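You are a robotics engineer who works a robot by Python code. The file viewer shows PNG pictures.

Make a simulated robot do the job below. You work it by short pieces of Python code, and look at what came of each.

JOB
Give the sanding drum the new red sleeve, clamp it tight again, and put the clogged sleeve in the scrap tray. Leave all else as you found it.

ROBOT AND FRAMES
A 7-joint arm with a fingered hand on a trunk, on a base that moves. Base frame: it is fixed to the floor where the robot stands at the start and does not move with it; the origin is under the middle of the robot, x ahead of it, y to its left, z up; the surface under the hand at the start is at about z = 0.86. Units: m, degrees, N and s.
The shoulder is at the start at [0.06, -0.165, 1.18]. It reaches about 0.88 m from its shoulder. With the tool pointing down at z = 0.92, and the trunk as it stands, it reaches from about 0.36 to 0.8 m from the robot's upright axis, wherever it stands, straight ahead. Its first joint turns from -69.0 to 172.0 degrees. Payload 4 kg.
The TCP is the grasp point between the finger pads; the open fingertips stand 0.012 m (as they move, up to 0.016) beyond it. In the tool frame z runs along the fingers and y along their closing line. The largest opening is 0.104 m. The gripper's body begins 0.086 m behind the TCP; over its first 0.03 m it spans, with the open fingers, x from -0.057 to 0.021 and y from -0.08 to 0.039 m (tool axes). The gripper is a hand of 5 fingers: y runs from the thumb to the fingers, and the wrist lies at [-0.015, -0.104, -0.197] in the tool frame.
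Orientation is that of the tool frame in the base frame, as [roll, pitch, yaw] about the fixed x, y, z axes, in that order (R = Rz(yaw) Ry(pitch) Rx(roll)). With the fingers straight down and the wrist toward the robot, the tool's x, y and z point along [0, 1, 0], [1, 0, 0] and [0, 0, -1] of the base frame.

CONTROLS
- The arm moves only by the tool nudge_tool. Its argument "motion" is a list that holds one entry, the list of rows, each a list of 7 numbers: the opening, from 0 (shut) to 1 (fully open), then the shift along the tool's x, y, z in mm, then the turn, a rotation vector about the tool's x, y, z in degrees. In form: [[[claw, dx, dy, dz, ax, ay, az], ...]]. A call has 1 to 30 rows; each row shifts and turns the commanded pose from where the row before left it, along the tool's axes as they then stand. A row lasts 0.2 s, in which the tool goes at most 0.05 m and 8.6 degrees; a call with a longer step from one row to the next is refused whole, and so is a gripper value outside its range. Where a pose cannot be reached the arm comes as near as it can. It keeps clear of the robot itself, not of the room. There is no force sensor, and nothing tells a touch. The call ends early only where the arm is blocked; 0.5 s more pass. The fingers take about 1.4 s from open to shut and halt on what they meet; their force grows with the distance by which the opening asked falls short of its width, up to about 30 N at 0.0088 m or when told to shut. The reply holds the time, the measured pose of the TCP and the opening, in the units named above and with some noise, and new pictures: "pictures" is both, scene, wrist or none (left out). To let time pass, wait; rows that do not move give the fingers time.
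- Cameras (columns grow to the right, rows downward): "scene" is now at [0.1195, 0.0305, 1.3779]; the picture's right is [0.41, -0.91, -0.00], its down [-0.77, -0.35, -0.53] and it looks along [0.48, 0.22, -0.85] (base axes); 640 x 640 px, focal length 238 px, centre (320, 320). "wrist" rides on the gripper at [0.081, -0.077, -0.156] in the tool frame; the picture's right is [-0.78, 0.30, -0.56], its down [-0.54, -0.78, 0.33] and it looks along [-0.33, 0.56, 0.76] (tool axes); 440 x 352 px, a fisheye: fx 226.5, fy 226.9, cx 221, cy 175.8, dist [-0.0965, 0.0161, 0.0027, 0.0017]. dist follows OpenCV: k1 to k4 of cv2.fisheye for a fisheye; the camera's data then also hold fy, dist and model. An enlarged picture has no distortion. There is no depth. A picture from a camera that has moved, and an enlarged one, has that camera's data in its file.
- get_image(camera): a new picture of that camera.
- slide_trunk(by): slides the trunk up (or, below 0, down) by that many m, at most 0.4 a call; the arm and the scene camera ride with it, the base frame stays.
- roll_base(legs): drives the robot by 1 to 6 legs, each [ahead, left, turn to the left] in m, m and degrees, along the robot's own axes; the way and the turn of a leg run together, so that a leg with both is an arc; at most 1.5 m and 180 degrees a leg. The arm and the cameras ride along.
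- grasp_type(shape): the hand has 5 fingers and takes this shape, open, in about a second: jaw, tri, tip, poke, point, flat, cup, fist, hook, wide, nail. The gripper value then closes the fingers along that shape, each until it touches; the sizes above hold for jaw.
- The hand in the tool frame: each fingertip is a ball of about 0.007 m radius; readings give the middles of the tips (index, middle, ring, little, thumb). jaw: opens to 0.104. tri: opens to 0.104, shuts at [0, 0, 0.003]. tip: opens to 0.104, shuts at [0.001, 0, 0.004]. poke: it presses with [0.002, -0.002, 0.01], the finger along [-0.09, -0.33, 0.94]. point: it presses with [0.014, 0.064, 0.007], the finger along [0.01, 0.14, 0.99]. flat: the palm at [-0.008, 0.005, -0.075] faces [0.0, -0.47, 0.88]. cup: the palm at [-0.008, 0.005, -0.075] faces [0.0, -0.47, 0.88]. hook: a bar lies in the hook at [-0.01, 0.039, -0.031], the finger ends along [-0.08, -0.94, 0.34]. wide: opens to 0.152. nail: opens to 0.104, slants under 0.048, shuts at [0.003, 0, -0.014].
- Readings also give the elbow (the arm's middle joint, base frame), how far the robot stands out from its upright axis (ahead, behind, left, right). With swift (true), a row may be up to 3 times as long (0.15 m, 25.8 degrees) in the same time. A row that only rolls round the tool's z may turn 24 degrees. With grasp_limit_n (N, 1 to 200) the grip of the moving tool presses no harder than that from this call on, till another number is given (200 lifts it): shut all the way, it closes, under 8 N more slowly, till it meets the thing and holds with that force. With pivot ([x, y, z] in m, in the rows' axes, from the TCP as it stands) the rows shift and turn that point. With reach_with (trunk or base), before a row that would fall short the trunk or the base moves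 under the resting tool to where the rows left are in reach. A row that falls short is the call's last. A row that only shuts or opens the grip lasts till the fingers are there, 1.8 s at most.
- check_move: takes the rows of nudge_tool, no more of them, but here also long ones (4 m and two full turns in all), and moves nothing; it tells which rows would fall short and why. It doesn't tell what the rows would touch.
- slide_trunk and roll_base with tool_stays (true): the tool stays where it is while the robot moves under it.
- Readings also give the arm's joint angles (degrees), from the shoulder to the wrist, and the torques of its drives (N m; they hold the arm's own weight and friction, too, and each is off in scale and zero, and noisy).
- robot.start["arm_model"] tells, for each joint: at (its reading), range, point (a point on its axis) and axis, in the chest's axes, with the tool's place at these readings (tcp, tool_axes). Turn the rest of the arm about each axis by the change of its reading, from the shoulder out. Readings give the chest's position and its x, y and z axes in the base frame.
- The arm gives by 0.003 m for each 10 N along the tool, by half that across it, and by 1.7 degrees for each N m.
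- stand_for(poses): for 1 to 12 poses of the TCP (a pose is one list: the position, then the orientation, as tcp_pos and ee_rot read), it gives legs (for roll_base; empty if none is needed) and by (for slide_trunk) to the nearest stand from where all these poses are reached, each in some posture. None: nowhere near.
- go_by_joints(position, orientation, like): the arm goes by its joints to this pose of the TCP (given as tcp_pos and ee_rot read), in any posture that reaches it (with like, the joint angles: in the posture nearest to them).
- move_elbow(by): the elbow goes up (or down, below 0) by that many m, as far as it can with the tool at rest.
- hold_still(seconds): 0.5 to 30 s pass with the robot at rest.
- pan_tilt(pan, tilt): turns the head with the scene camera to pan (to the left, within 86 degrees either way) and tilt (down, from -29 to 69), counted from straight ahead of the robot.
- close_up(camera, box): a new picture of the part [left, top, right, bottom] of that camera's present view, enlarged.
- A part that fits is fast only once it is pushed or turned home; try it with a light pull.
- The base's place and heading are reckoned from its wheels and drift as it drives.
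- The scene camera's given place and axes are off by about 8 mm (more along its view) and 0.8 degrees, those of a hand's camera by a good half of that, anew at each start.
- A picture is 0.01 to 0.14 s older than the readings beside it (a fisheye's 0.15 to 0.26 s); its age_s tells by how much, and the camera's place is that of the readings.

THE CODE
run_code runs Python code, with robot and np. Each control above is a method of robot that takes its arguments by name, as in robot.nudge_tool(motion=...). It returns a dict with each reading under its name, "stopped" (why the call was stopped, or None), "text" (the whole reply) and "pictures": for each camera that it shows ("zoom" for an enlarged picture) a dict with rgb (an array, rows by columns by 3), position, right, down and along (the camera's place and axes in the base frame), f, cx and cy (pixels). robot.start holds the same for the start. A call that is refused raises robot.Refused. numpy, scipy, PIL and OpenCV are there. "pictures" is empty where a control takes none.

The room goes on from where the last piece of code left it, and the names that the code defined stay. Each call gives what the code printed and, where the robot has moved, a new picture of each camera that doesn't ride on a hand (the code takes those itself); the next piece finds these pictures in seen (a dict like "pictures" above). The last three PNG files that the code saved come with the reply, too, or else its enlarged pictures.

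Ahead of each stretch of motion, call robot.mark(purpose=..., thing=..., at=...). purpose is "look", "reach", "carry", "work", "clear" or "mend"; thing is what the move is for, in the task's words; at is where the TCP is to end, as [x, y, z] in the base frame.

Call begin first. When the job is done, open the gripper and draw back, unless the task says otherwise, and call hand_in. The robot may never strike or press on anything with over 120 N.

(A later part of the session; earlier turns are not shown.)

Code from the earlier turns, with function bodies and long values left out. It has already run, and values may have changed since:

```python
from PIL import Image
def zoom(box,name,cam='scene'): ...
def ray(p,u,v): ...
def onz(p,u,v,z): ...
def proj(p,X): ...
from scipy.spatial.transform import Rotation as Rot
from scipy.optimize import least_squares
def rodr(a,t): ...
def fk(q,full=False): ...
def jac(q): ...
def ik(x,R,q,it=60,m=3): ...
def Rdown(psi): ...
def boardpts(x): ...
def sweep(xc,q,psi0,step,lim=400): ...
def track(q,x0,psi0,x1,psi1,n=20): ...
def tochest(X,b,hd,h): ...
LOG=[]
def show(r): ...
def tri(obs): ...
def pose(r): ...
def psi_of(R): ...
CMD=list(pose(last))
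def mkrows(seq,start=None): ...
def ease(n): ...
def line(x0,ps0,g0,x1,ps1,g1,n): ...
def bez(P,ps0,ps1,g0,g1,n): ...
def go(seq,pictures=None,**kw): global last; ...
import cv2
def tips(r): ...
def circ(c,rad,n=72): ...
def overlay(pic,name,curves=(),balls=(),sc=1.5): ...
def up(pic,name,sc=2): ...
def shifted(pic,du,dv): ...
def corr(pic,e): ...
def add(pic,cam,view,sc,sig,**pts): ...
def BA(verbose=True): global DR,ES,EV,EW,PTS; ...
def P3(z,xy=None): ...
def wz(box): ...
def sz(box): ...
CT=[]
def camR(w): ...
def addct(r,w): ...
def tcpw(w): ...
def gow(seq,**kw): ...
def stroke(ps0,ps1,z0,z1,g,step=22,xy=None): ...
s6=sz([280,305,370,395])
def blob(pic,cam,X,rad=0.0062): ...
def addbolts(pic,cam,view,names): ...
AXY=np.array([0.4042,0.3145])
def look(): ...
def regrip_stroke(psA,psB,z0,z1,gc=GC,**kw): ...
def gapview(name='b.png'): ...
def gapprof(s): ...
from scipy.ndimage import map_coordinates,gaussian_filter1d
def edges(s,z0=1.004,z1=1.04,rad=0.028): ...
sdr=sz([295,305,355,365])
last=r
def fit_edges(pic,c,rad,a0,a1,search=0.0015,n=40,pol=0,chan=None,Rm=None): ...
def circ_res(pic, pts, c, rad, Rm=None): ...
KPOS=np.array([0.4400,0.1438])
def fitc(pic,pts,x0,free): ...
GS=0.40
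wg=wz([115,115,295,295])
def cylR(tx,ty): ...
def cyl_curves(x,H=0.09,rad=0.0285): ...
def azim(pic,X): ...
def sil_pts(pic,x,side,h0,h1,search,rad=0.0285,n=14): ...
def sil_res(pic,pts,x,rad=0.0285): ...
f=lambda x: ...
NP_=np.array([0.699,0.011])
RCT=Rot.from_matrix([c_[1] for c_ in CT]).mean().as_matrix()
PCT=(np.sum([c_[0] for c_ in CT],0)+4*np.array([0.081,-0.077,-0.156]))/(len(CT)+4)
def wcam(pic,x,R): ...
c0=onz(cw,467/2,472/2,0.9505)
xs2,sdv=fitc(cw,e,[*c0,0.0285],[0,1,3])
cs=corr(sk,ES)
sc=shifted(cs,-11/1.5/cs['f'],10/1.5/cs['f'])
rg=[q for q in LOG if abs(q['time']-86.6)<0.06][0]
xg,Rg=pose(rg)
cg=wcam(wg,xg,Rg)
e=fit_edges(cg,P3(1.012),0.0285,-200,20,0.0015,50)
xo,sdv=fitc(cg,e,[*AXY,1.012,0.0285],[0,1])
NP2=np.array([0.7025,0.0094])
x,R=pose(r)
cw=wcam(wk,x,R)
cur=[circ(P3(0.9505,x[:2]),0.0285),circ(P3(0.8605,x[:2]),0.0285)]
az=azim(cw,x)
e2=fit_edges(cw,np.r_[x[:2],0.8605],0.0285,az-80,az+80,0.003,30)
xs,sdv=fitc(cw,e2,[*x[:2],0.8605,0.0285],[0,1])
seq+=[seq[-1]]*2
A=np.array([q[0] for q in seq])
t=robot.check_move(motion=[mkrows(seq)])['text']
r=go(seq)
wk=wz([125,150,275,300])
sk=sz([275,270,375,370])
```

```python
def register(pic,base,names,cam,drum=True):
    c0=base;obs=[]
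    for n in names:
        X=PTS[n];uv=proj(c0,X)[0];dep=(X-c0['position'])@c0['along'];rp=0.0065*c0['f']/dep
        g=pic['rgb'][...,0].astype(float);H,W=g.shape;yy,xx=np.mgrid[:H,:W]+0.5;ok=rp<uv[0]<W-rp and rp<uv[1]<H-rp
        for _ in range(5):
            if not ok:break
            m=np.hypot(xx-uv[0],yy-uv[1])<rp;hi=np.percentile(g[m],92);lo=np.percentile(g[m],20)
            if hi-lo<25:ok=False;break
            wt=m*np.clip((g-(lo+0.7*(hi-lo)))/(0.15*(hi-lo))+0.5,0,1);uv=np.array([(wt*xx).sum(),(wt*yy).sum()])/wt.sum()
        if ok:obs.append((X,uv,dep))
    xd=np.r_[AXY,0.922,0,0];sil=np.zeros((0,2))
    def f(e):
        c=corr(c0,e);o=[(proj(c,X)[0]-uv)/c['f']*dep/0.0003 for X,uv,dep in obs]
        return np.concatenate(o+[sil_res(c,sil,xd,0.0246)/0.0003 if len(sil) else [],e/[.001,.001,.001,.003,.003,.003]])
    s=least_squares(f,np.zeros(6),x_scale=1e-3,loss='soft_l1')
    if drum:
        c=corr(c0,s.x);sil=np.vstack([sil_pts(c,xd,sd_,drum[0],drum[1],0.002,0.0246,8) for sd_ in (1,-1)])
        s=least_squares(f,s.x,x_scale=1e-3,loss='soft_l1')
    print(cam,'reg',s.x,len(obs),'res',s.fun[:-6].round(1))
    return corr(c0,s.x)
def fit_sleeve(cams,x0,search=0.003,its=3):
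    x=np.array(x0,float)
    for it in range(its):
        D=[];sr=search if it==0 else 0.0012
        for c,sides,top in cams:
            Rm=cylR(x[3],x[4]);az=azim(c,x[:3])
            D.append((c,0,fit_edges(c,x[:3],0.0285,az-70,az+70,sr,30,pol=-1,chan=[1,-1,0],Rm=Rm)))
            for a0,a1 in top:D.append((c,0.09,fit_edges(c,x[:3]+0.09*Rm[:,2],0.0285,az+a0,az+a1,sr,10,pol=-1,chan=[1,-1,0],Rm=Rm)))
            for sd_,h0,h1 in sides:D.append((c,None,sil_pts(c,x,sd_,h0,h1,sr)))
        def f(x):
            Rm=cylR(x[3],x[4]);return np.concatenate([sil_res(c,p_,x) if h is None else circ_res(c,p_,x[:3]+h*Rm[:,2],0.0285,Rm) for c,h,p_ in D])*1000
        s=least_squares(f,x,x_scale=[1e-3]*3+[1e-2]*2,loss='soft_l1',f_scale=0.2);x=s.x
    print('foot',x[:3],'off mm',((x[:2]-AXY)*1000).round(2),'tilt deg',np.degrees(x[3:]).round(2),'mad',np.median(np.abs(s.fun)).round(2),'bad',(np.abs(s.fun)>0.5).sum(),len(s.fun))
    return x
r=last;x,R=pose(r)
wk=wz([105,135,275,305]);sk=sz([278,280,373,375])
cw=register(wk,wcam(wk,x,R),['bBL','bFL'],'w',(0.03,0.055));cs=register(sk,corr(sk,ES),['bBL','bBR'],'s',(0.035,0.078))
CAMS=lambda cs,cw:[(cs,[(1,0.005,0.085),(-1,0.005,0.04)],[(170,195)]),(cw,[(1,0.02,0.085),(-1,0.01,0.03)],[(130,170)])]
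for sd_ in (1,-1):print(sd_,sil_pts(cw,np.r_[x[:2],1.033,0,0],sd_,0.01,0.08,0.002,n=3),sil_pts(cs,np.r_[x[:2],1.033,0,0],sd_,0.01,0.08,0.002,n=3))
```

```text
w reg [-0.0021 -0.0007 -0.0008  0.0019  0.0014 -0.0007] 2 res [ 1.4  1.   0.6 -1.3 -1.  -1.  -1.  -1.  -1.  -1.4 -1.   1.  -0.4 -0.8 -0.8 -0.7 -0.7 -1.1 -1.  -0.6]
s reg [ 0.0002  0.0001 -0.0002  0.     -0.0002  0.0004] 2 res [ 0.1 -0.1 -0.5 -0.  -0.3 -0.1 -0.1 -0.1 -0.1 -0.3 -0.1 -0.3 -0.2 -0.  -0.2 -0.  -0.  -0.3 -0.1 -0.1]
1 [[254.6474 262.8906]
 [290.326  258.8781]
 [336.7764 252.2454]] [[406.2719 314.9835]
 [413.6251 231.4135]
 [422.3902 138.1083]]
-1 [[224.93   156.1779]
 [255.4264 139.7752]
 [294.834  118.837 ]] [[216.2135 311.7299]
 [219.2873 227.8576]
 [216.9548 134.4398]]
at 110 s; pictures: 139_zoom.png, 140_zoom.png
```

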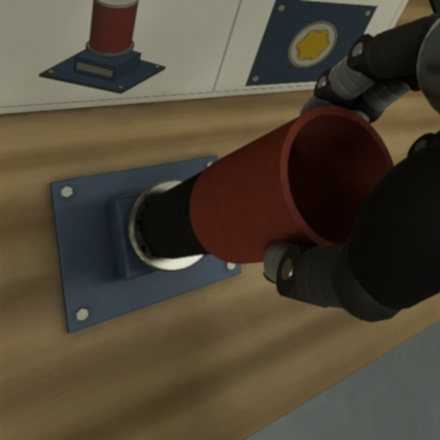

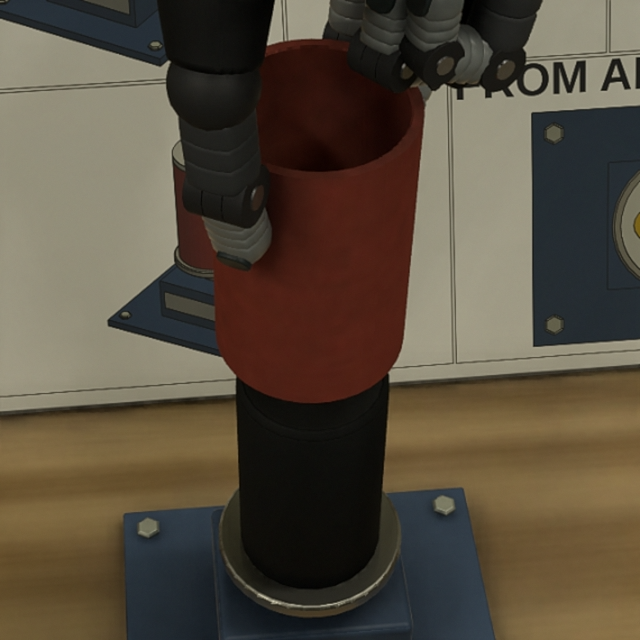

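```python
CAMS=lambda cs,cw:[(cs,[(1,0.005,0.08),(-1,0.003,0.035)],[(170,195)]),(cw,[(-1,0.01,0.085),(1,0.003,0.022)],[(190,235)])]
XS=fit_sleeve(CAMS(cs,cw),[*x[:2],1.033,0,0])
print('foot in tool',R.T@(XS[:3]-x),'axis in tool',R.T@cylR(*XS[3:])[:,2])
cur=cyl_curves(XS)+[circ(P3(1.005),0.0246),circ(P3(0.922),0.0246)]
overlay(cw,'a.png',cur,[],2.2);overlay(cs,'b.png',cur)
```

```text
foot [0.4002 0.3152 1.0333] off mm [-3.97  0.67] tilt deg [ 0.72 -0.05] mad 0.17 bad 20 136
foot in tool [ 0.0014 -0.0019  0.0718] axis in tool [-0.0117  0.0079 -0.9999]
at 110 s; pictures: a.png, b.png
```

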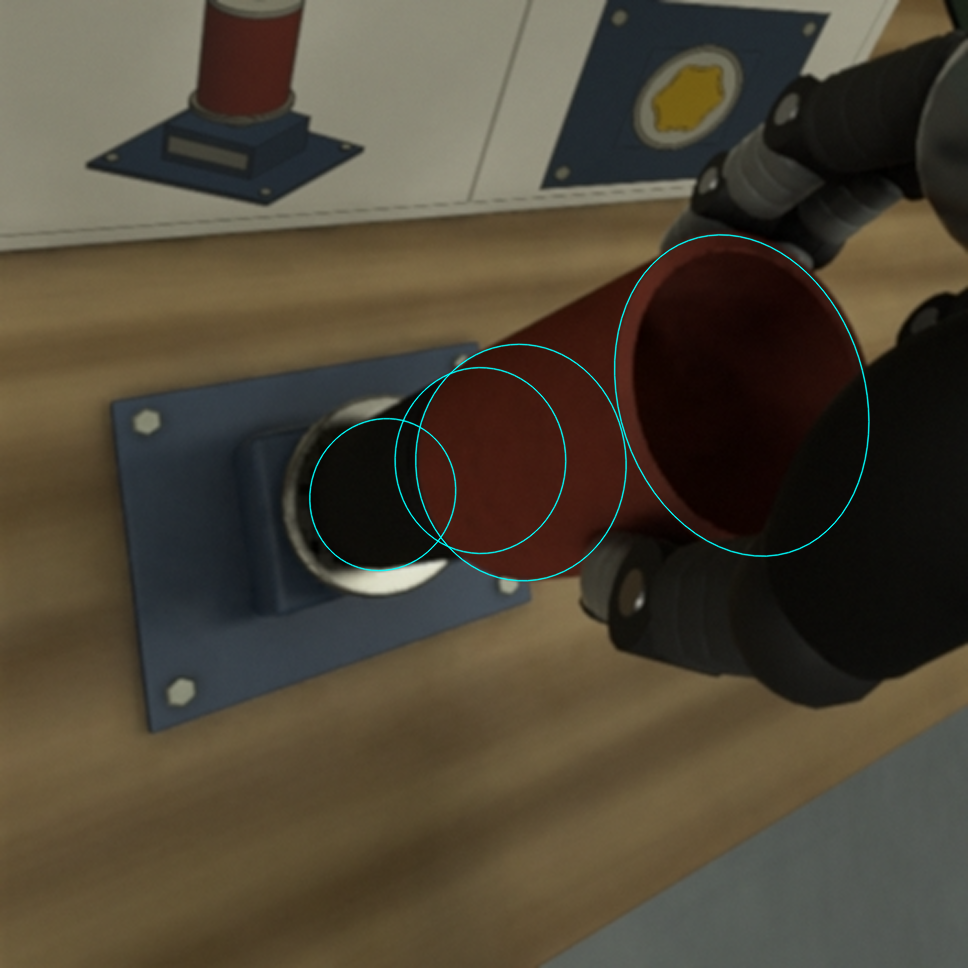

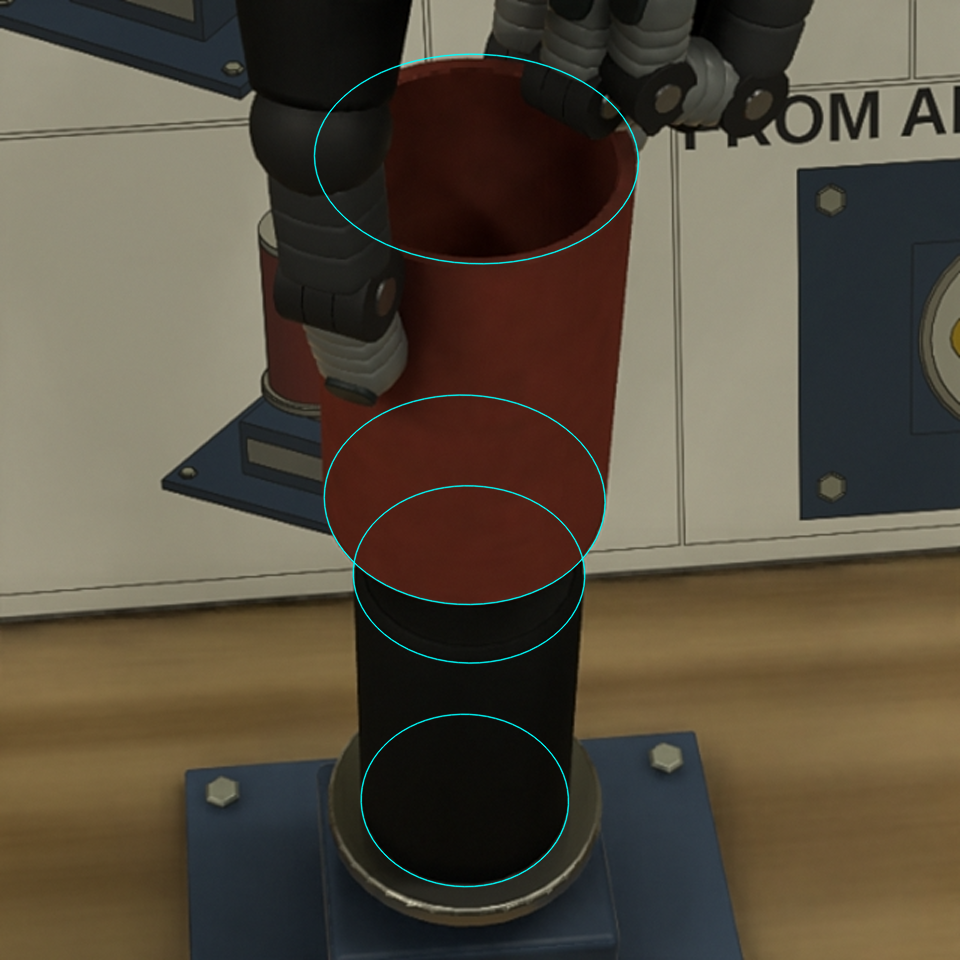

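```python
def corrected(XS,dz,tilt=1.0):
    dR=Rot.from_rotvec([-XS[3]*tilt,-XS[4]*tilt,0]).as_matrix();arm=np.array([0,0,0.072])
    return CMD[0]+np.r_[AXY-XS[:2],dz]+(dR@arm-arm),dR@CMD[1]
x1,R1=corrected(XS,-0.021)
seq=[(np.r_[x1[:2],z],R1,GS) for z in (1.099,1.090,x1[2],x1[2],x1[2])]
seq[0]=(np.r_[0.7*x1[:2]+0.3*CMD[0][:2],1.099],R1,GS)
r=go(seq);x,R=pose(r)
wk=wz([105,135,275,305]);sk=sz([278,285,373,380])
cw=register(wk,wcam(wk,x,R),['bBL','bFL'],'w',(0.025,0.045));cs=register(sk,corr(sk,ES),['bBL','bBR'],'s',(0.035,0.07))
XS=fit_sleeve(CAMS(cs,cw),[*AXY,1.0125,0,0])
cur=cyl_curves(XS)+[circ(P3(1.005),0.0246),circ(P3(0.922),0.0246)]
overlay(cw,'a.png',cur,[],2.2);overlay(cs,'b.png',cur)
```

```text
t 111.6 pos [0.4055 0.3134 1.086 ] psi -25.0 err mm [-2.7 -1.3  1. ] rot [ 0.23 -0.15  0.  ] w 0.0466
   q [120.2, 28.1, -104.7, 116.9, 82.6, -99.7, 122.2] tq [14.2, -0.25, 6.13, -2.57, -0.7, -0.4, 0.01] chest z 1.1858
w reg [-0.0013 -0.0003 -0.0004  0.002   0.0011 -0.001 ] 2 res [ 0.7  2.   0.7 -1.8 -0.8 -0.4 -0.4 -0.4 -0.4 -0.4 -0.8 -0.8 -0.6 -0.6 -0.6 -0.6 -0.5 -0.5 -0.5 -0.9]
s reg [ 0.0001  0.0001 -0.0002 -0.0002 -0.0001  0.0008] 2 res [ 0.1 -0.3 -0.4  0.1 -0.2 -0.4 -0.2 -0.2 -0.2  0.   0.  -0.2 -0.2 -0.4  0.1 -0.2 -0.4  0.1  0.1 -0.2]
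foot [0.4043 0.3139 1.0143] off mm [ 0.07 -0.64] tilt deg [0.27 0.14] mad 0.11 bad 17 136
at 112 s; pictures: scene, a.png, b.png
```

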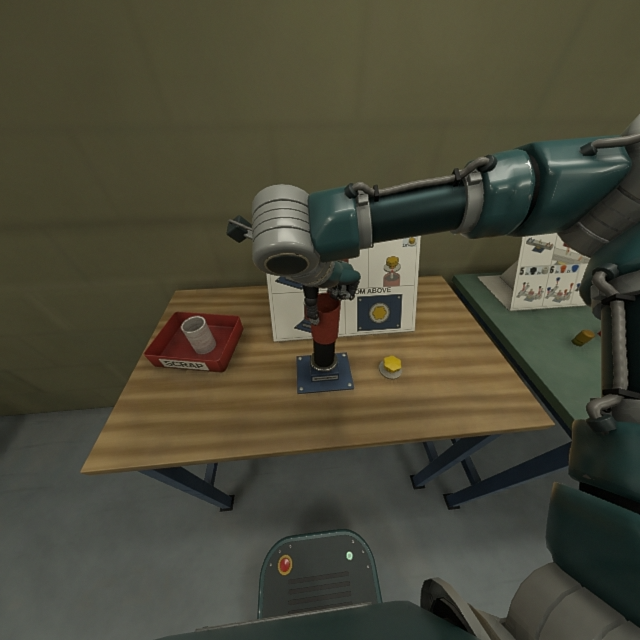

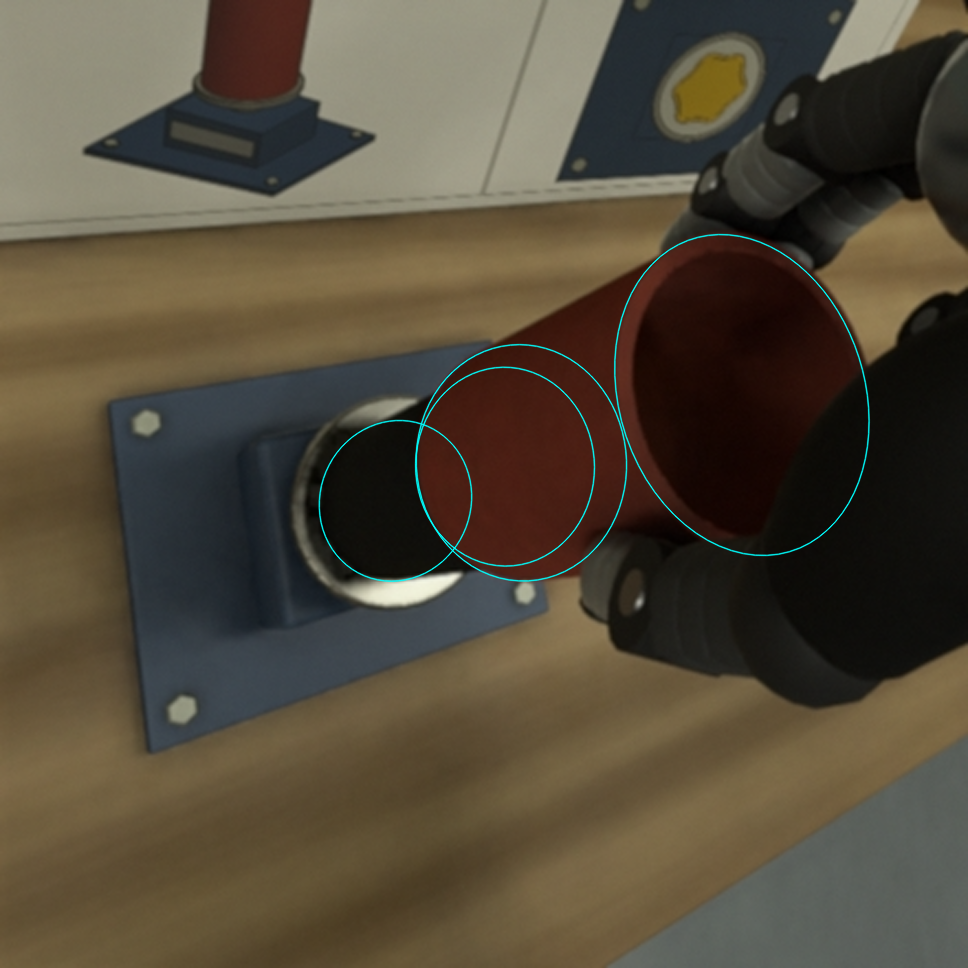

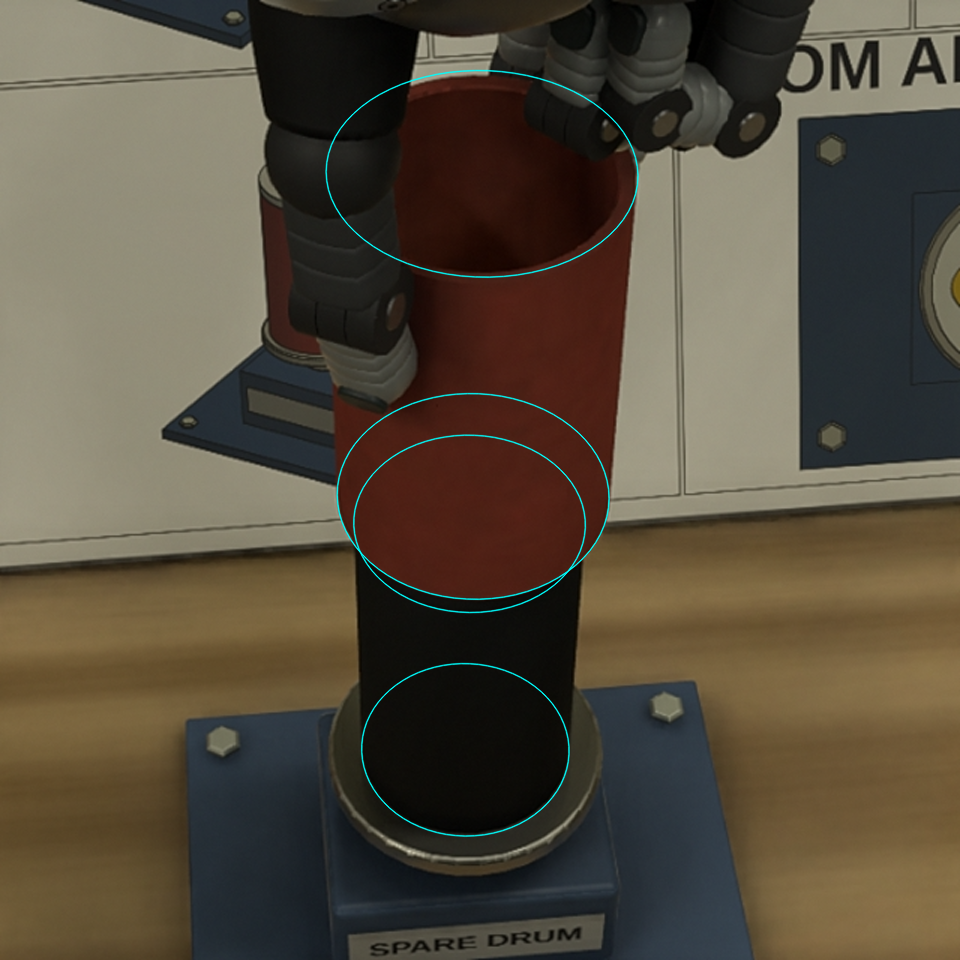

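```python
robot.mark(purpose='work',thing='new red sleeve: slide it down the drum',at=list(P3(0.993)))
x0=CMD[0].copy()+[0,0.0004,0];R1=CMD[1].copy()
r=go([(x0-[0,0,d],R1,GS) for d in (0.003,0.006,0.009,0.012,0.016,0.021,0.021)]);x,R=pose(r)
wk=wz([105,135,275,305]);sk=sz([278,285,373,380])
cw=register(wk,wcam(wk,x,R),['bBL','bFL'],'w',None);cs=register(sk,corr(sk,ES),['bBL','bBR'],'s',(0.03,0.05))
XS=fit_sleeve(CAMS(cs,cw),[*AXY,0.9935,0,0]);print('foot in tool',R.T@(XS[:3]-x))
cur=cyl_curves(XS)
overlay(cw,'a.png',cur,[],2.2);overlay(cs,'b.png',cur)
```

```text
t 113.4 pos [0.4061 0.3142 1.0645] psi -25.0 err mm [-2.1 -0.9  0.5] rot [ 0.23 -0.15  0.  ] w 0.0466
   q [118.8, 27.4, -106.8, 117.7, 80.7, -97.9, 124.2] tq [13.22, -0.19, 5.94, -2.5, -0.72, -0.37, 0.0] chest z 1.1853
w reg [-0.0011  0.0001  0.0004  0.0004 -0.002  -0.0002] 2 res [-0.2  1.6 -0.  -1.3]
s reg [ 0.0002  0.0001 -0.0002 -0.0001 -0.0004  0.0002] 2 res [-0.  -0.  -0.5 -0.1 -0.3 -0.3 -0.  -0.3 -0.3 -0.  -0.2 -0.  -0.1 -0.1 -0.1 -0.3 -0.1  0.1 -0.1 -0.1]
foot [0.4041 0.3145 0.9934] off mm [-0.13  0.04] tilt deg [-0.7  -0.16] mad 0.09 bad 16 136
foot in tool [-0.0001 -0.0024  0.0711]
at 113 s; pictures: scene, a.png, b.png
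```

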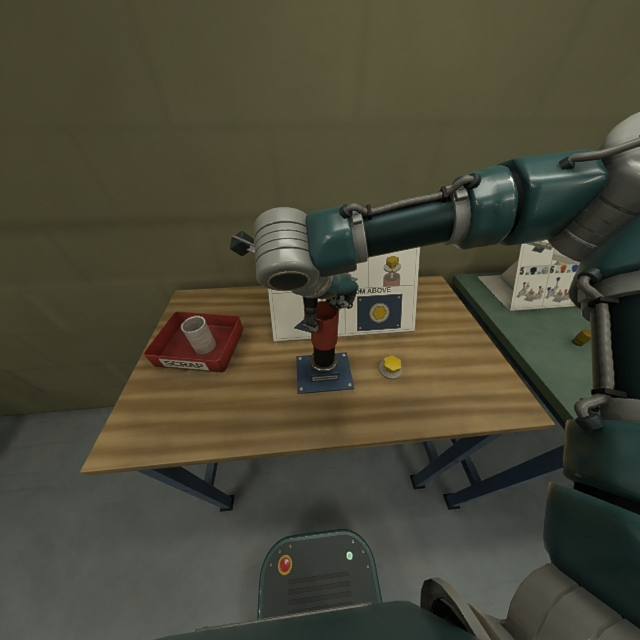

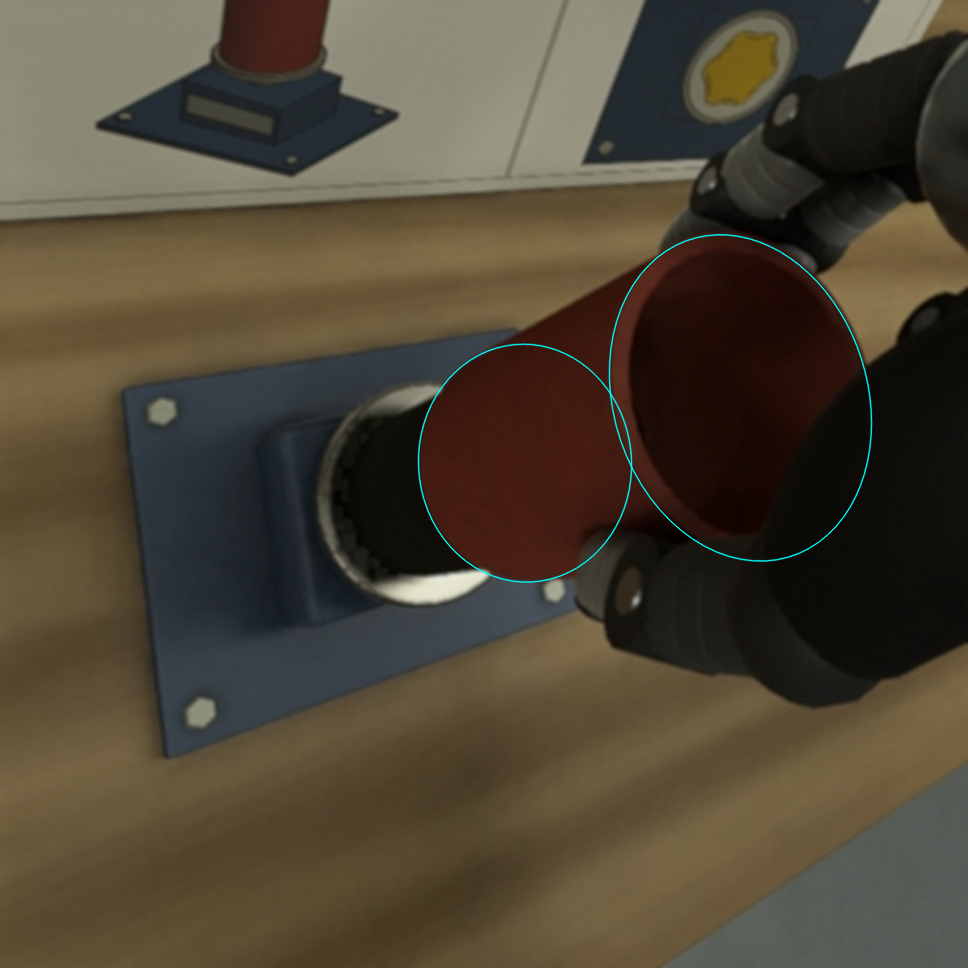

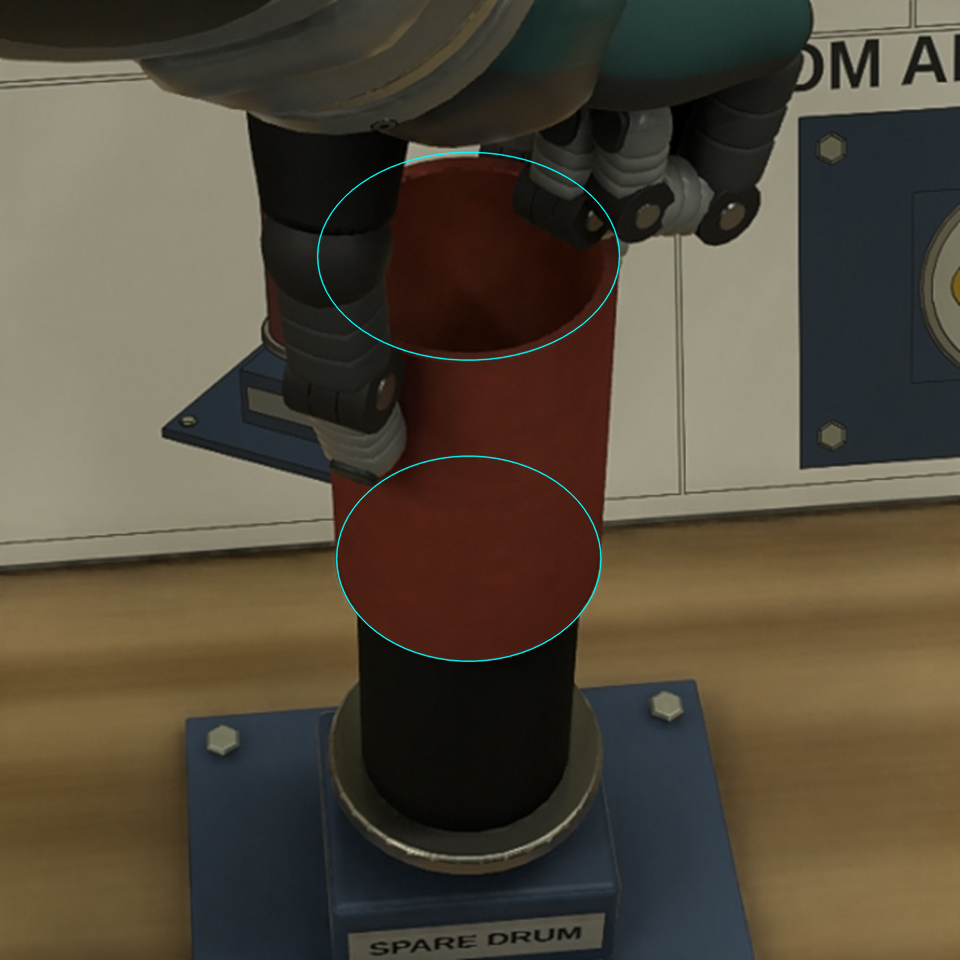

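```python
x0=CMD[0].copy()+[0,-0.0007,0]
r=go([(x0-[0,0,d],R1,GS) for d in (0.005,0.014,0.025,0.037,0.048,0.058,0.065,0.070,0.073,0.073,0.073)]);x,R=pose(r)
wk=wz([105,135,275,305]);sk=sz([280,305,370,395])
cs=register(sk,corr(sk,ES),['bBL','bBR','bFL','bFR'],'s',None)
az=azim(cs,P3(0.922));e=fit_edges(cs,P3(0.922),0.0285,az-60,az+60,0.003,30,pol=-1,chan=[1,-1,0]);print('foot',fitc(cs,e,[*AXY,0.922,0.0285],[2]))
cur=[circ(P3(0.922),0.0285),circ(P3(1.012),0.0285)]
overlay(wcam(wk,x,R),'a.png',cur,[],2.2);overlay(cs,'b.png',cur)
```

```text
t 115.7 pos [0.4064 0.3145 0.9926] psi -25.0 err mm [-1.8  0.1  1.6] rot [ 0.23 -0.15  0.  ] w 0.0467
   q [111.8, 25.9, -112.3, 119.2, 72.5, -94.3, 130.3] tq [12.74, 0.04, 5.38, -1.57, -0.43, -0.06, 0.01] chest z 1.1855
s reg [ 0.     -0.      0.0002 -0.0002 -0.0001 -0.0002] 4 res [ 0.1  0.  -0.3  0.3 -0.  -0.1  0.3 -0.2]
foot (array([0.4042, 0.3145, 0.9241, 0.0285]), 0.09)
at 116 s; pictures: scene, a.png, b.png
```

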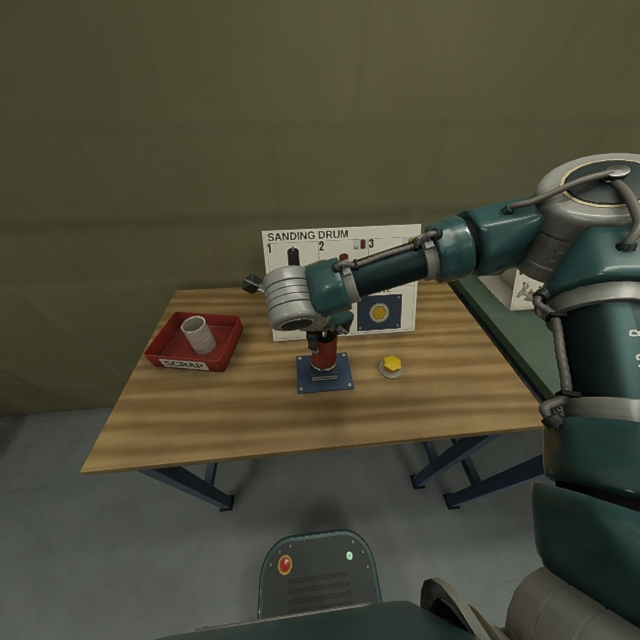

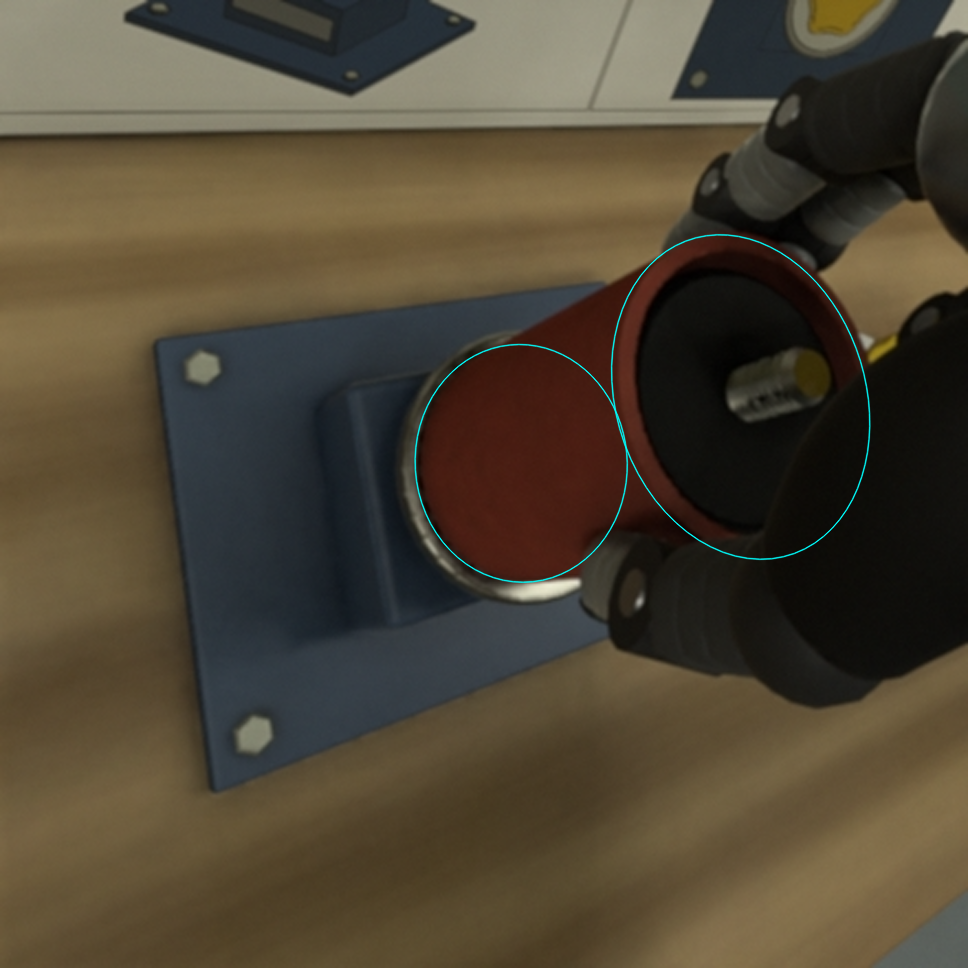

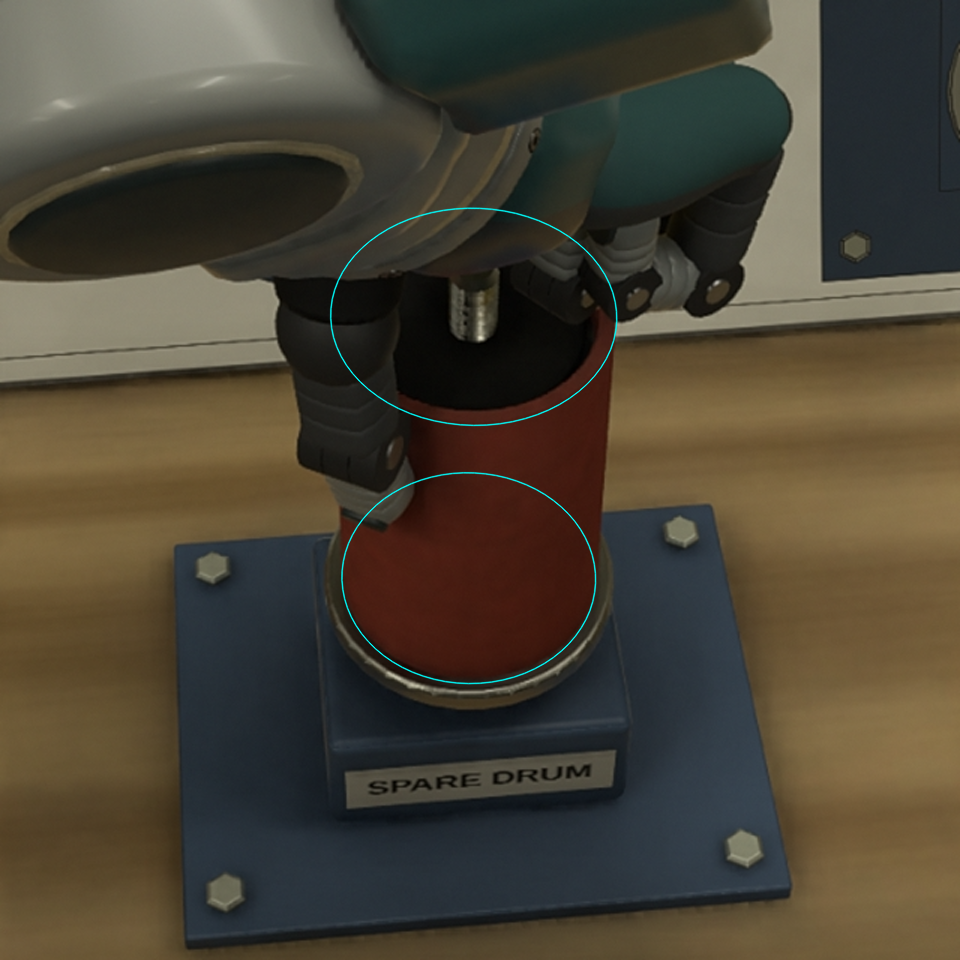

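```python
def prof(c,z0,z1,rad=0.0285,a0=-10,a1=30):
    az=azim(c,P3(1.0));zs=np.arange(z0,z1,0.0001);im=c['rgb'].astype(float);out=[]
    for z in zs:
        a=np.radians(az+np.linspace(a0,a1,25));uv=proj(c,np.c_[AXY[0]+rad*np.cos(a),AXY[1]+rad*np.sin(a),0*a+z])
        out.append([map_coordinates(im[...,k],[uv[:,1]-.5,uv[:,0]-.5],order=1).mean() for k in range(3)])
    out=np.array(out);g=np.abs(gaussian_filter1d(out,2,axis=0,order=1)).sum(1)*5
    return [(round(float(zs[i]),4),int(g[i])) for i in range(1,len(g)-1) if g[i]>=g[i-1] and g[i]>g[i+1] and g[i]>6]
co=register(s6,corr(s6,ES),['bBL','bBR','bFL','bFR'],'s',None)
print('old foot',prof(co,0.91,0.93));print('new foot',prof(cs,0.91,0.93))
co2=corr(sdr,ES)
print('old rim',prof(co2,1.005,1.02));print('new rim',prof(cs,1.005,1.02))
a=s6['rgb'][400:480,220:420];b_=sk['rgb'][405:485,213:413]
Image.fromarray(cv2.resize(np.vstack([a,b_]),None,fx=5,fy=5,interpolation=cv2.INTER_CUBIC)).save('a.png')
```

```text
s reg [ 0.     -0.0001  0.0001 -0.0002 -0.0002  0.    ] 4 res [ 0.  -0.2 -0.2  0.6 -0.1  0.   0.3 -0.4]
old foot [(0.9116, 43), (0.9154, 11), (0.9178, 78), (0.919, 128), (0.9204, 6), (0.923, 34)]
new foot [(0.9115, 40), (0.9153, 9), (0.9177, 75), (0.919, 116), (0.9205, 6), (0.924, 10)]
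old rim [(1.012, 121), (1.0145, 9), (1.0157, 211)]
new rim [(1.0129, 10), (1.0166, 49)]
at 116 s; pictures: a.png
```

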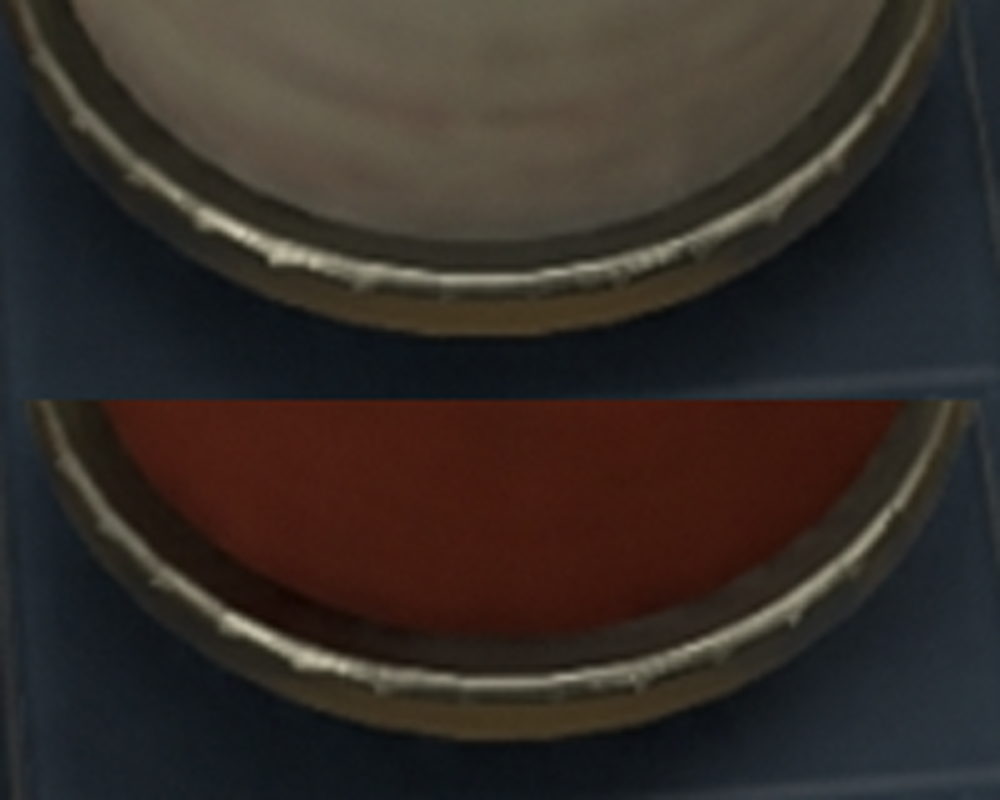

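```python
x0=CMD[0]-[0,0,0.002]
r=go([(x0,R1,GS),(x0,R1,GS)])
robot.mark(purpose='clear',thing='new red sleeve',at=list(x0+[0,0,0.06]))
r=go([(x0,R1,0.74)])
sk=sz([280,305,370,395]);cs=register(sk,corr(sk,ES),['bBL','bBR','bFL','bFR'],'s',None)
print('new foot',prof(cs,0.91,0.93),'rim',prof(cs,1.005,1.02))
sn=sz([371,346,411,386]);cn=corr(sn,ES)
def knob_fit(c,ctr,ztop):
    # outline of the yellow top on its far side and the washer's rim
    im=c['rgb'].astype(float);yel=(im[...,0]+im[...,1])/2-im[...,2]
    out=[]
    az=azim(c,ctr)
    for a in np.radians(az+180+np.linspace(-85,85,60)):
        rr=np.arange(0.012,0.028,0.0001);uv=proj(c,np.c_[ctr[0]+rr*np.cos(a),ctr[1]+rr*np.sin(a),0*rr+ztop])
        v=map_coordinates(yel,[uv[:,1]-.5,uv[:,0]-.5],order=1);j=gaussian_filter1d(v,2,order=1).argmin()
        out.append([ctr[0]+rr[j]*np.cos(a),ctr[1]+rr[j]*np.sin(a)])
    P=np.array(out)
    def f(v):
        d=P-v[:2];return (np.hypot(*d.T)-v[2]-v[3]*np.cos(6*(np.arctan2(d[:,1],d[:,0])-v[4])))*1000
    best=min((least_squares(f,[*ctr[:2],0.021,0.0015,ph],x_scale=[1e-3]*4+[0.1],loss='soft_l1',f_scale=0.2) for ph in (0,0.35,0.7)),key=lambda s:s.cost)
    v=best.x;ph=np.degrees(v[4])+(30 if v[3]<0 else 0)
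    print('knob',v[:4],'lobe at',ph%60,'groove at',(ph+30)%60,'mad',np.median(np.abs(best.fun)).round(2));return v[:2],(ph+30)%60
kc,gr=knob_fit(cn,np.r_[KPOS,0.8915],0.8915)
az=azim(cn,np.r_[KPOS,0.86]);e=fit_edges(cn,np.r_[KPOS,0.8656],0.0285,az-80,az+80,0.0012,40,pol=-1);print('washer',fitc(cn,e,[*KPOS,0.8656,0.0285],[0,1]))
overlay(cn,'a.png',[circ(np.r_[kc,0.8915],0.023),circ(np.r_[kc,0.8656],0.0285)]);up(sk,'b.png',1.5)
```

```text
t 116.3 pos [0.4065 0.3145 0.9924] psi -24.9 err mm [-1.7  0.1  3.4] rot [ 0.27 -0.29  0.1 ] w 0.0467
   q [111.7, 26.0, -112.3, 119.2, 72.4, -94.2, 130.2] tq [11.84, -0.11, 4.61, -1.48, -0.53, 0.12, -0.02] chest z 1.1852
t 118.5 pos [0.4072 0.3139 0.9903] psi -24.9 err mm [-1.  -0.5  1.3] rot [ 0.14 -0.33  0.1 ] w 0.0767
   q [111.5, 25.9, -112.5, 119.3, 72.2, -94.2, 130.5] tq [13.74, -0.66, 5.65, -1.88, -0.69, -0.4, 0.04] chest z 1.1867
s reg [ 0.     -0.0001  0.0002 -0.0003 -0.0001 -0.    ] 4 res [-0.1  0.  -0.1  0.5  0.  -0.2  0.2 -0.3]
new foot [(0.9115, 37), (0.9154, 16), (0.9177, 73), (0.9192, 129), (0.9205, 8), (0.9239, 11)] rim [(1.0127, 8), (1.0164, 50)]
knob [0.4389 0.1446 0.0212 0.0015] lobe at 59.19201661036291 groove at 29.192016610362913 mad 0.04
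washer (array([0.4392, 0.1439, 0.8656, 0.0285]), 0.71)
at 119 s; pictures: scene, a.png, b.png
```

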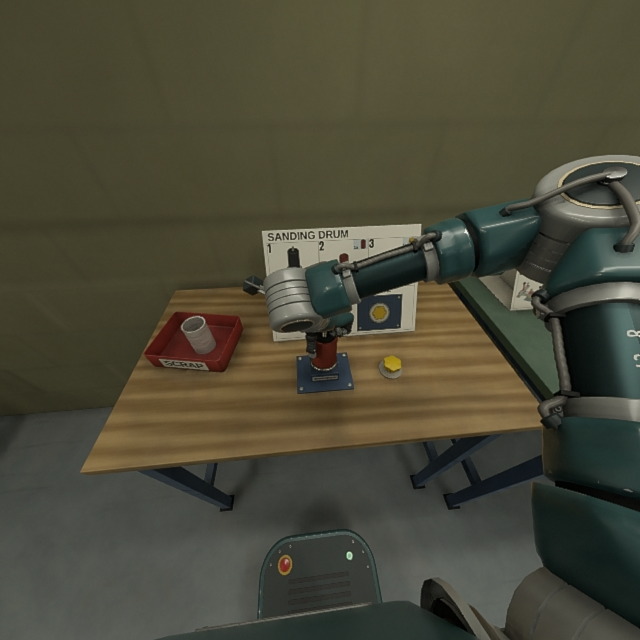

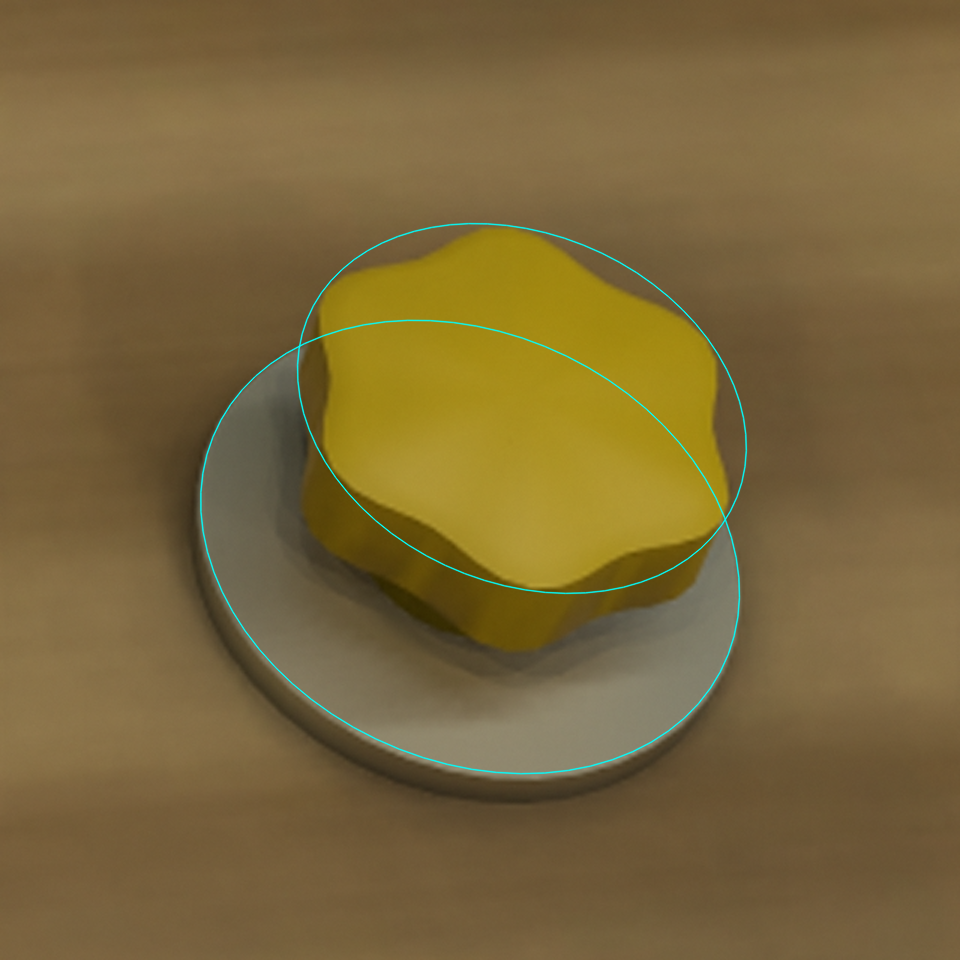

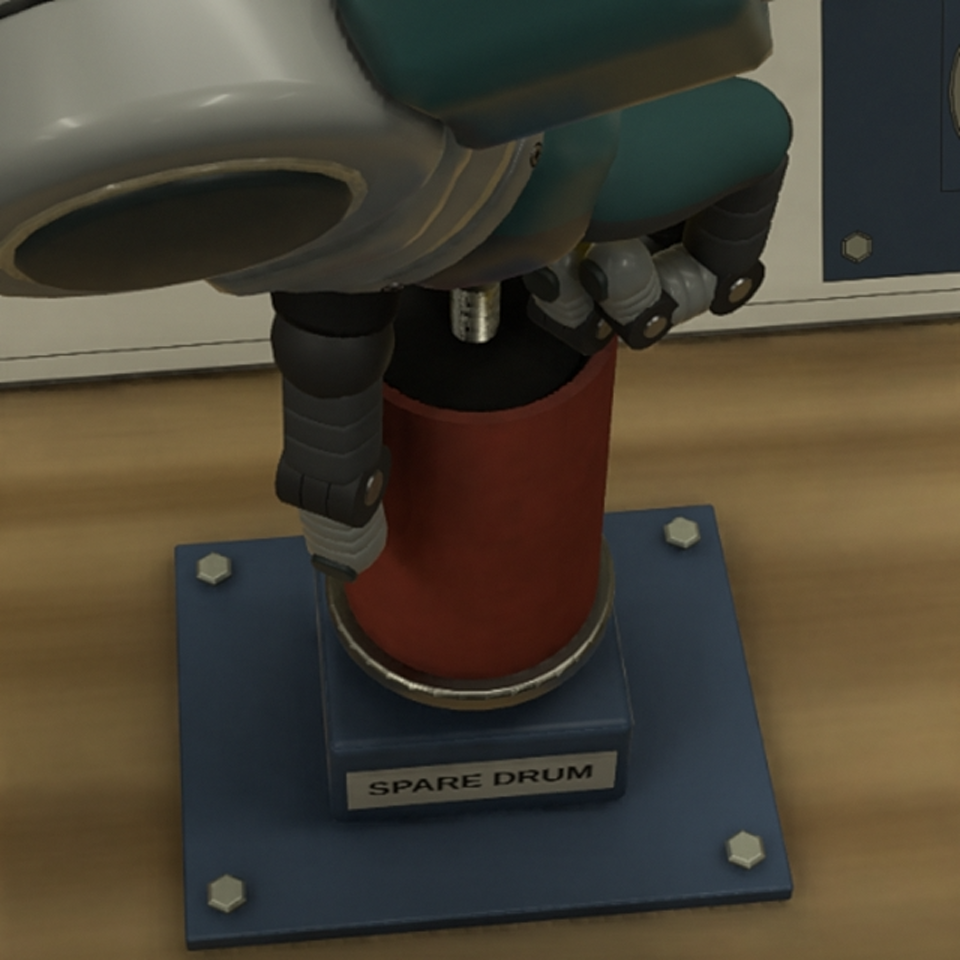

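```python
xa=CMD[0][:2].copy();KP2=np.array([0.4397,0.1425])
robot.mark(purpose='reach',thing='clamp knob',at=list(P3(0.884,KP2)))
seq=[(P3(z,xa),R1,0.74) for z in (0.997,1.015)]+[(P3(1.037,xa),Rdown(-23),0.74)]
seq+=bez([P3(1.037,xa),P3(1.12,xa),P3(1.12,KP2),P3(0.915,KP2)],-23,89.2,0.74,0.6,17);seq+=[seq[-1]]*2
A=np.array([q[0] for q in seq]);rows=np.array(mkrows(seq));print(np.c_[A,np.linalg.norm(A[:,:2]-AXY,axis=1),rows[:,6],[psi_of(q[1]) for q in seq]])
t=robot.check_move(motion=[mkrows(seq)])['text'];print(t)
assert t.startswith('every')
r=go(seq);x,R=pose(r)
wk=wz([150,160,260,270]);cw=wcam(wk,x,R)
kc,gr=knob_fit(cw,np.r_[x[:2],0.8915],0.8915)
overlay(cw,'a.png',[circ(np.r_[kc,0.8915],0.0227),circ(np.r_[kc,0.8656],0.0285)],tips(r),2)
sn=sz([363,334,423,394]);overlay(corr(sn,ES),'b.png',[circ(np.r_[kc,0.8915],0.0227)],tips(r))
```

```text
[[  0.4082   0.3144   0.997    0.004    0.     -24.9985]
 [  0.4082   0.3144   1.015    0.004    0.     -24.9985]
 [  0.4082   0.3144   1.037    0.004   -2.     -23.    ]
 [  0.4084   0.3134   1.0479   0.0044  -3.8595 -19.1405]
 [  0.4093   0.3088   1.061    0.0077  -4.8872 -14.2533]
 [  0.4111   0.2988   1.0739   0.0171  -5.7779  -8.4754]
 [  0.4139   0.2834   1.0838   0.0326  -6.5315  -1.9439]
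 [  0.4175   0.264    1.0886   0.0522  -7.1481   5.2042]
 [  0.4214   0.2427   1.0878   0.0738  -7.6277  12.8318]
 [  0.4253   0.2214   1.0811   0.0955  -7.9702  20.8021]
 [  0.4289   0.2016   1.0694   0.1155  -8.1758  28.9779]
 [  0.432    0.1846   1.0535   0.1328  -8.2443  37.2221]
 [  0.4345   0.1709   1.0348   0.1467  -8.1758  45.3979]
 [  0.4364   0.1605   1.0148   0.1573  -7.9702  53.3682]
 [  0.4378   0.1531   0.9944   0.1648  -7.6277  60.9958]
 [  0.4387   0.1481   0.9746   0.1699  -7.1481  68.1439]
 [  0.4392   0.1451   0.9563   0.173   -6.5315  74.6754]
 [  0.4395   0.1434   0.9399   0.1747  -5.7779  80.4533]
 [  0.4397   0.1427   0.926    0.1755  -4.8872  85.3405]
 [  0.4397   0.1425   0.915    0.1756  -3.8595  89.2   ]
 [  0.4397   0.1425   0.915    0.1756   0.      89.2   ]
 [  0.4397   0.1425   0.915    0.1756   0.      89.2   ]]
every row is in reach
fingertips at the last pose, as now bent (base frame): [[0.431, 0.187, 0.911], [0.449, 0.187, 0.911], [0.464, 0.135, 0.97], [0.476, 0.133, 0.977], [0.438, 0.096, 0.912]]
t 123.0 pos [0.4375 0.1425 0.9132] psi 89.4 err mm [-2.2  0.  -1.8] rot [ 0.4 -0.1  0.2] w 0.0627
   q [96.4, 71.9, -110.5, 105.0, 119.7, -50.7, -57.4] tq [11.1, -1.25, 7.02, 0.44, 0.47, 0.41, 0.08] chest z 1.1872
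knob [0.4382 0.1435 0.0214 0.0015] lobe at 59.586227351577634 groove at 29.586227351577634 mad 0.04
at 123 s; pictures: scene, a.png, b.png
```

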